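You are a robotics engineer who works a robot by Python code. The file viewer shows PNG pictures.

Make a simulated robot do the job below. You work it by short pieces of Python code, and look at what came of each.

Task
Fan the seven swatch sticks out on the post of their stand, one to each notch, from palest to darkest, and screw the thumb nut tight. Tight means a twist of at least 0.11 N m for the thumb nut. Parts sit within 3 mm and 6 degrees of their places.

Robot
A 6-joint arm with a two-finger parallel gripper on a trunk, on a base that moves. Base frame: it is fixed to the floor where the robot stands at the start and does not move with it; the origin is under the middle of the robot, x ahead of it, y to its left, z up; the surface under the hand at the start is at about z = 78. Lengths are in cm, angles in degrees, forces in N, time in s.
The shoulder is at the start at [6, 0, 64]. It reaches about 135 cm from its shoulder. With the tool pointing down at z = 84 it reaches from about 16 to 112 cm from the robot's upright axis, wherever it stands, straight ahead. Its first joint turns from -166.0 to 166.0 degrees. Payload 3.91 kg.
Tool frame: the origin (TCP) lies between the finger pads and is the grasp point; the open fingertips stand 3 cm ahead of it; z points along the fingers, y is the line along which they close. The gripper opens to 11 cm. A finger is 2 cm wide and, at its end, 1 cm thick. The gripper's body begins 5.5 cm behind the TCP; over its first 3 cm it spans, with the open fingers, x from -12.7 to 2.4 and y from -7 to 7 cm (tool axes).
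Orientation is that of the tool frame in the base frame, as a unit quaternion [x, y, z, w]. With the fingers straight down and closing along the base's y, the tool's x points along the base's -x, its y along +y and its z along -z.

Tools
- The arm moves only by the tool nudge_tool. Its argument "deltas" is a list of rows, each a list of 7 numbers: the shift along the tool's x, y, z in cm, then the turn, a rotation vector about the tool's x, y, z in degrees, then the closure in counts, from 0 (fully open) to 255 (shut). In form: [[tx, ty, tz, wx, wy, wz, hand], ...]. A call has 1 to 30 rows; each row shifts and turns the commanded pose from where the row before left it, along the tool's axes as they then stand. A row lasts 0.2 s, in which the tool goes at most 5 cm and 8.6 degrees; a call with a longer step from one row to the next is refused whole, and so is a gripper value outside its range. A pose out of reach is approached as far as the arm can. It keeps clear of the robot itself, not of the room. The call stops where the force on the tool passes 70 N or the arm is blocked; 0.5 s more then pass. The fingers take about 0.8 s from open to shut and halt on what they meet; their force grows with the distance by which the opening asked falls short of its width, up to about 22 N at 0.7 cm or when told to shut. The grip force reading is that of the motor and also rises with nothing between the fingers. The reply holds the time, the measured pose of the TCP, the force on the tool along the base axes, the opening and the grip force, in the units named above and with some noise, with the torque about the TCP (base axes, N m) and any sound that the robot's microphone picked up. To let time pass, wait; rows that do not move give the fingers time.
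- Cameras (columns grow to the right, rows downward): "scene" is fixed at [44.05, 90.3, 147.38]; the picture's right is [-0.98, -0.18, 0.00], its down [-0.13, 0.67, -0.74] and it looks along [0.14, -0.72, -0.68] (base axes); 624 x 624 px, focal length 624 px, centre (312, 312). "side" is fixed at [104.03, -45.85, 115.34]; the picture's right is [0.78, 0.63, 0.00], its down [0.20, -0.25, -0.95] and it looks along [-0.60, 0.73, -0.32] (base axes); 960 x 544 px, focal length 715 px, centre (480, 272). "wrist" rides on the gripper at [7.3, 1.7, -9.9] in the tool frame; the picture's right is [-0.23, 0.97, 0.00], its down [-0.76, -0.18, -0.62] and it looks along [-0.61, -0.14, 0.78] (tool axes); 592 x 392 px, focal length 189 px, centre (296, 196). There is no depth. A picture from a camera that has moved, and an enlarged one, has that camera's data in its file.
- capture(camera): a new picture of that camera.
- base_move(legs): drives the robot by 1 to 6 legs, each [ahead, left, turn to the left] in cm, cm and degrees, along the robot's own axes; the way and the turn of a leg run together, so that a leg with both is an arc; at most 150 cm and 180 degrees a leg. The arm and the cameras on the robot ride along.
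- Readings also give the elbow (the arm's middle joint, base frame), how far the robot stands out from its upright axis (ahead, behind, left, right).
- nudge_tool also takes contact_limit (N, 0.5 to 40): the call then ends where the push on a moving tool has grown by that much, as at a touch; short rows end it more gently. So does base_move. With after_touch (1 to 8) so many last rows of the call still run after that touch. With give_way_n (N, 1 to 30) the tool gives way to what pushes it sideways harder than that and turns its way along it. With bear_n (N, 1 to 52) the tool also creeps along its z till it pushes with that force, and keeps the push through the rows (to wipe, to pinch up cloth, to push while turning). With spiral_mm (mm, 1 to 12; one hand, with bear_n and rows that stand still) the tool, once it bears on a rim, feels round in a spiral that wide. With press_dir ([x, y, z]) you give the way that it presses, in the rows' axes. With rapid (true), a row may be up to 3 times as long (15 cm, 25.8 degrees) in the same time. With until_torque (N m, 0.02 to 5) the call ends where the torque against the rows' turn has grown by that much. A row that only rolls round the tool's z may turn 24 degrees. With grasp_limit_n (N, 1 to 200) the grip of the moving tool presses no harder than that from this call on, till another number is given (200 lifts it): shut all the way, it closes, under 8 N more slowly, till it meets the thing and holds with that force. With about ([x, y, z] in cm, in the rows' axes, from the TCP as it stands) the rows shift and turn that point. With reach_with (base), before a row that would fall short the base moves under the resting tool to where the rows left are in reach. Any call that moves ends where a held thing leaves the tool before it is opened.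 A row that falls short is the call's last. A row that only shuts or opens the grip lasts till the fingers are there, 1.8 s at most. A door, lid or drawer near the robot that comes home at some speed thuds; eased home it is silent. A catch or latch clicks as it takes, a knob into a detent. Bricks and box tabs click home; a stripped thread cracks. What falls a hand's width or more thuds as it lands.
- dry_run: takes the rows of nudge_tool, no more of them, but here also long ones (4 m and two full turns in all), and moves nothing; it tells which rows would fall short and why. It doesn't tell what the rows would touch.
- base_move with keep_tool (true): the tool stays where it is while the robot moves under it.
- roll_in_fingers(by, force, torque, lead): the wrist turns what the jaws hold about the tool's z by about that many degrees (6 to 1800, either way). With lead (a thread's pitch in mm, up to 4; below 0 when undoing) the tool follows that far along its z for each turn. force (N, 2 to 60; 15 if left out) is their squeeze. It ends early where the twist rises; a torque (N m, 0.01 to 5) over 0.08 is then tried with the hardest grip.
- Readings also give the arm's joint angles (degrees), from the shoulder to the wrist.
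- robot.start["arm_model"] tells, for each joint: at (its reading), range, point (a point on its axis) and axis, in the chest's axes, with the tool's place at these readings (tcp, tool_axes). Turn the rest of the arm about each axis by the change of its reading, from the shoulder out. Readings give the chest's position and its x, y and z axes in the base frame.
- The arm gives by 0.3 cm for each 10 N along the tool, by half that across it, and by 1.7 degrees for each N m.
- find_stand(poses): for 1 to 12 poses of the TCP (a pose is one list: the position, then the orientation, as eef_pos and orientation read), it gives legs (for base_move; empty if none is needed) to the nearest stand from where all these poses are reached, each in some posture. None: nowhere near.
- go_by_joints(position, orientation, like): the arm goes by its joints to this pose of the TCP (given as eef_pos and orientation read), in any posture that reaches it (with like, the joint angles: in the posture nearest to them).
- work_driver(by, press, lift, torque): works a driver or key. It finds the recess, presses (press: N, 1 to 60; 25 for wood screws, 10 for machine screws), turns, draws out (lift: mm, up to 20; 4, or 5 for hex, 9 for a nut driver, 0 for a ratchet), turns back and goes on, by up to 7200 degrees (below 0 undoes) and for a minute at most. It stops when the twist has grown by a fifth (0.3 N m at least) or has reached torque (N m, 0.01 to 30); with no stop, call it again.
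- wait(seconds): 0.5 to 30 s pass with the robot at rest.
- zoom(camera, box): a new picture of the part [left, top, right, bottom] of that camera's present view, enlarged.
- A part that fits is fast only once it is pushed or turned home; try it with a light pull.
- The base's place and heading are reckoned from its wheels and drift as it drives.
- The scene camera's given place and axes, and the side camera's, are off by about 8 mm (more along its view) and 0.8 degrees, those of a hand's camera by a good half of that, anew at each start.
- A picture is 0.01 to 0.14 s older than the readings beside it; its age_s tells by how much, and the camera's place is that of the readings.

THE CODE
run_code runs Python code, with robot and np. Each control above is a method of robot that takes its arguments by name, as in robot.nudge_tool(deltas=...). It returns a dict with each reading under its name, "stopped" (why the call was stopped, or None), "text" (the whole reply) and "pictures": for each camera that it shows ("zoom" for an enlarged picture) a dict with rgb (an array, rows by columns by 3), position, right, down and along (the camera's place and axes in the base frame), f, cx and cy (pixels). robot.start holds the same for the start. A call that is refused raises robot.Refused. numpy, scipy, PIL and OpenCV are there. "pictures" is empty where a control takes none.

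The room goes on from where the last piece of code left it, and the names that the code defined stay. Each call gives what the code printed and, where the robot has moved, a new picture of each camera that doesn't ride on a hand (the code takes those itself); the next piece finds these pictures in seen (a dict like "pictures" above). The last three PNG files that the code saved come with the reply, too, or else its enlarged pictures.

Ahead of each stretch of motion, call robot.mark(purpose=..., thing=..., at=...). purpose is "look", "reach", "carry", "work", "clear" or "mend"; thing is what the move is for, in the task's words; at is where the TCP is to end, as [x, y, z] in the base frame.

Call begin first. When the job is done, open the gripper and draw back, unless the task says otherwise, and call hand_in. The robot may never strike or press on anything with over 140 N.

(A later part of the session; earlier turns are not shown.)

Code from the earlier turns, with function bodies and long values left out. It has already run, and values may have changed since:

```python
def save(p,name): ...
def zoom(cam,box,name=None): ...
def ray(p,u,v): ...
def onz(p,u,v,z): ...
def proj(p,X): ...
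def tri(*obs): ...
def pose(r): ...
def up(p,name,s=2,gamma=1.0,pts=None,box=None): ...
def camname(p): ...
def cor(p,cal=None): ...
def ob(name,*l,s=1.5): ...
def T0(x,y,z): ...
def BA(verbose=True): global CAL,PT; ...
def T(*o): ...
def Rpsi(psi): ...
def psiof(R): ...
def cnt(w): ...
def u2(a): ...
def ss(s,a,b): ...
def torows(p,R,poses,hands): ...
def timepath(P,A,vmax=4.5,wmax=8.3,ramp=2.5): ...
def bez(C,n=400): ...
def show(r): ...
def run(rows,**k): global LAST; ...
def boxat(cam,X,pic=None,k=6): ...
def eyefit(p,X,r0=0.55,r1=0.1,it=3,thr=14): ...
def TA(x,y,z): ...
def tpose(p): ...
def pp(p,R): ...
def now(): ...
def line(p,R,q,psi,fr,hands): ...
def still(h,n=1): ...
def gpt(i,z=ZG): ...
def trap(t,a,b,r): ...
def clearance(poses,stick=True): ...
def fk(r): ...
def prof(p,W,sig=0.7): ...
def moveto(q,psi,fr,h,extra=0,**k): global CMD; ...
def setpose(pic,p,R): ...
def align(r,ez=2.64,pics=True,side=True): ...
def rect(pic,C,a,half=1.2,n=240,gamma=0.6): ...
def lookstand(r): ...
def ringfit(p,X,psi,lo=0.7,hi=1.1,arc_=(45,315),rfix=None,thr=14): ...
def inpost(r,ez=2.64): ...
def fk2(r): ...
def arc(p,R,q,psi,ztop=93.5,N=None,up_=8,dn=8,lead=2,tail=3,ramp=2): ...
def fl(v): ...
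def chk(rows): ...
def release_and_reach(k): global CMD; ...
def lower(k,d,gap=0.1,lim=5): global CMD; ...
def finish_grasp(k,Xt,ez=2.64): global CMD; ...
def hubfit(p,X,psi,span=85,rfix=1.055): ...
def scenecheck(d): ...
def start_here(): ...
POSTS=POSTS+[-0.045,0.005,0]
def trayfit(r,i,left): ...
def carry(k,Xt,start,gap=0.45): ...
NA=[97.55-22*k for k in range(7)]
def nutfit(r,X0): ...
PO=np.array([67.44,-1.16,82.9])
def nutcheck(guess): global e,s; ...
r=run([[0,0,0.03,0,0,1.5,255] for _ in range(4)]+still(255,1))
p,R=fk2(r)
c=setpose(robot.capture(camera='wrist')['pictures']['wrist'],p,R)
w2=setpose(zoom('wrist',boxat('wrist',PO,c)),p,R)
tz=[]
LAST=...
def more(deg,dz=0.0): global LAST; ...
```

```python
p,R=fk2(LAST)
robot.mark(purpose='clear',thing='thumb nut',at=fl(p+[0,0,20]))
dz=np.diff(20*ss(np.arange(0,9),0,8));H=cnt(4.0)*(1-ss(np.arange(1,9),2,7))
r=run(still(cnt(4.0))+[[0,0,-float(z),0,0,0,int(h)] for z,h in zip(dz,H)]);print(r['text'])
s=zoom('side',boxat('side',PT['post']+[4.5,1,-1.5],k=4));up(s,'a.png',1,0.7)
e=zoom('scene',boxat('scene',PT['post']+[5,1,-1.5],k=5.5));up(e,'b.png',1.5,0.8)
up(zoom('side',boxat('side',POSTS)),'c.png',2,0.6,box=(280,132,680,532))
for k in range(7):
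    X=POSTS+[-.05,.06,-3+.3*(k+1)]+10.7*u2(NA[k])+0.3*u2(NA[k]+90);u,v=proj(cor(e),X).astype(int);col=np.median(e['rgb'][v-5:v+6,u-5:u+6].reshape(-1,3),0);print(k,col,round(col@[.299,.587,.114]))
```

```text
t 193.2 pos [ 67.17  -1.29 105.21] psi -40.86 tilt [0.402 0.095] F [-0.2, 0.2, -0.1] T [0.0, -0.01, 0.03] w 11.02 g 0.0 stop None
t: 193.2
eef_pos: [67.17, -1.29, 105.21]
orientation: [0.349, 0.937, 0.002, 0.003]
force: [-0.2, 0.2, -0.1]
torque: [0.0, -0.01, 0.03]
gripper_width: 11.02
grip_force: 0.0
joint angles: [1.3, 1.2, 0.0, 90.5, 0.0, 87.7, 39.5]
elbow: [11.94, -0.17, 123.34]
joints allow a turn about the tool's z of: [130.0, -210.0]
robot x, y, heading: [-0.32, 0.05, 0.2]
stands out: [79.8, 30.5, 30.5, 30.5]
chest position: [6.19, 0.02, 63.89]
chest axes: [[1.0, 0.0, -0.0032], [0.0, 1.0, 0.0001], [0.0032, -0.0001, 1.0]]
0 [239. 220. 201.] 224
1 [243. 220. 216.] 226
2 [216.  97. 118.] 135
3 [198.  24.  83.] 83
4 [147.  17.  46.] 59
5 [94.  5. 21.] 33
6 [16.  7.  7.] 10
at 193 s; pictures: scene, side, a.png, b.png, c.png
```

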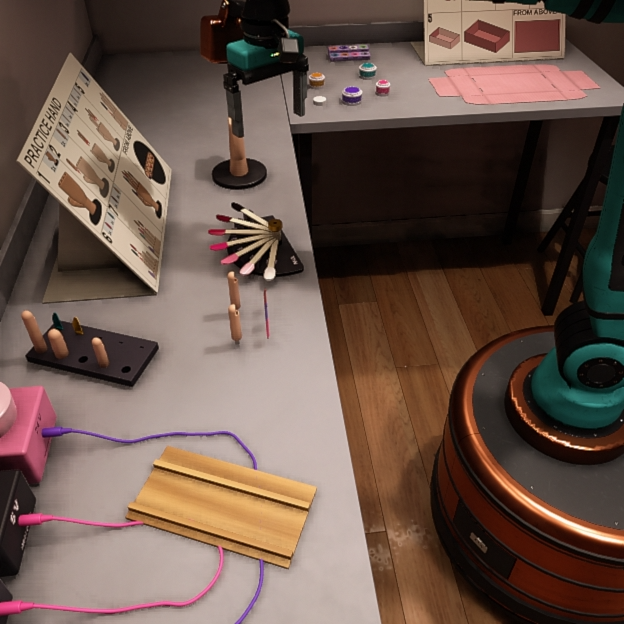

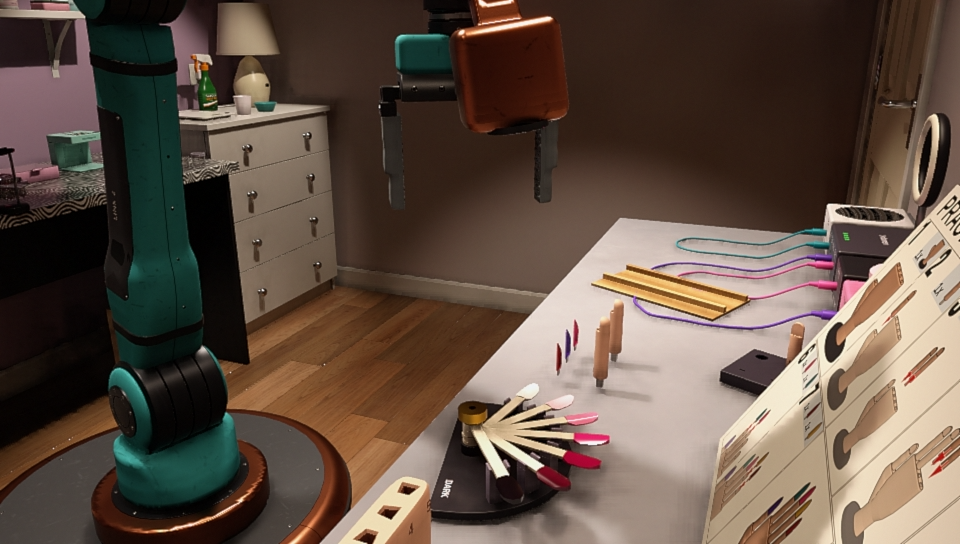

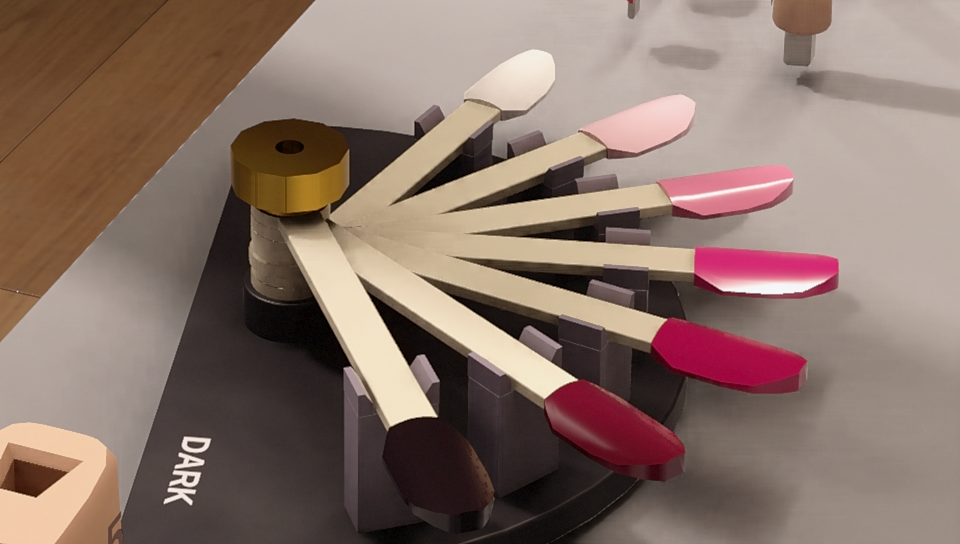

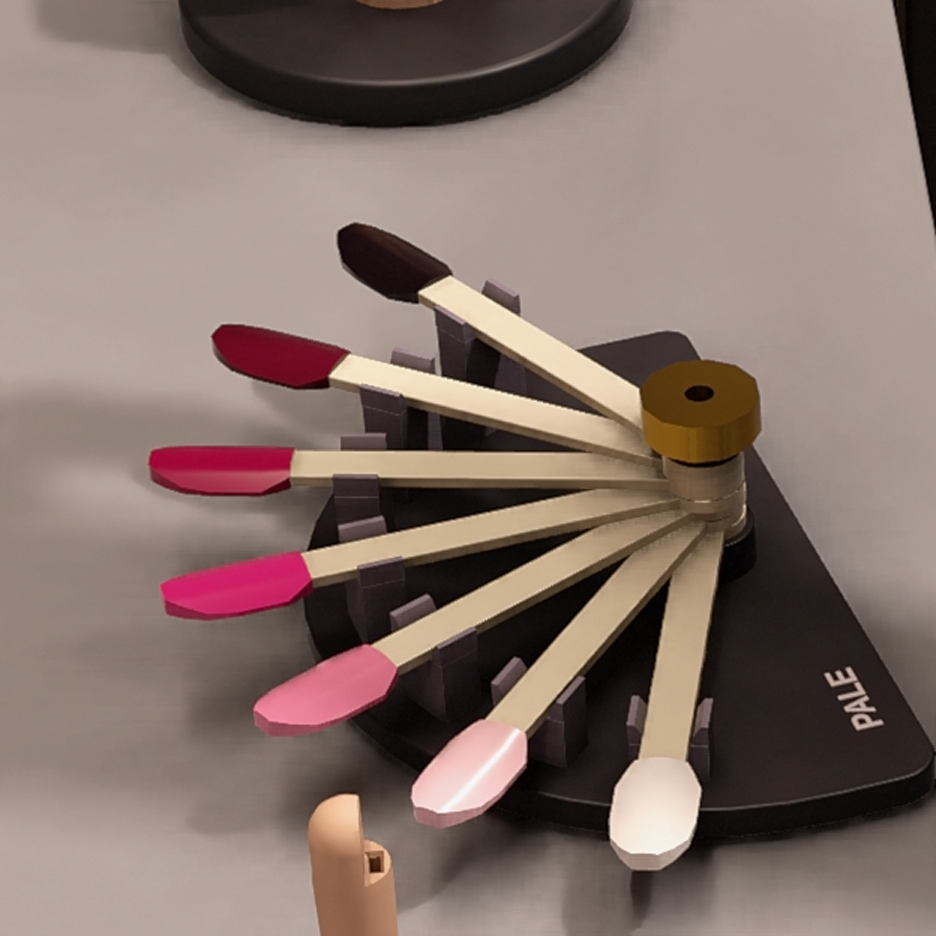

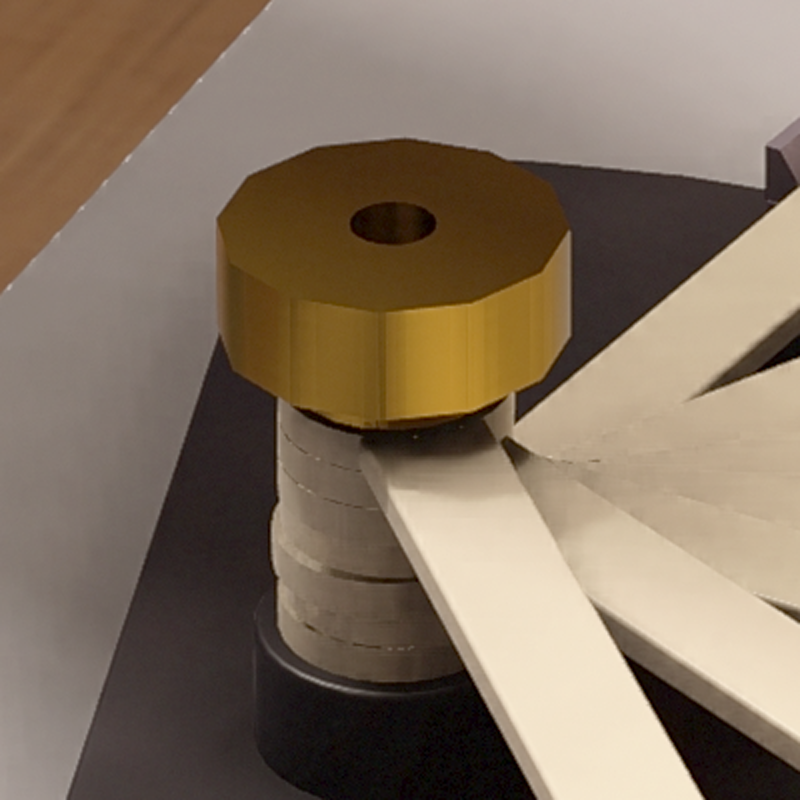

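Request:
hand_in()

```text
Handed in.
```

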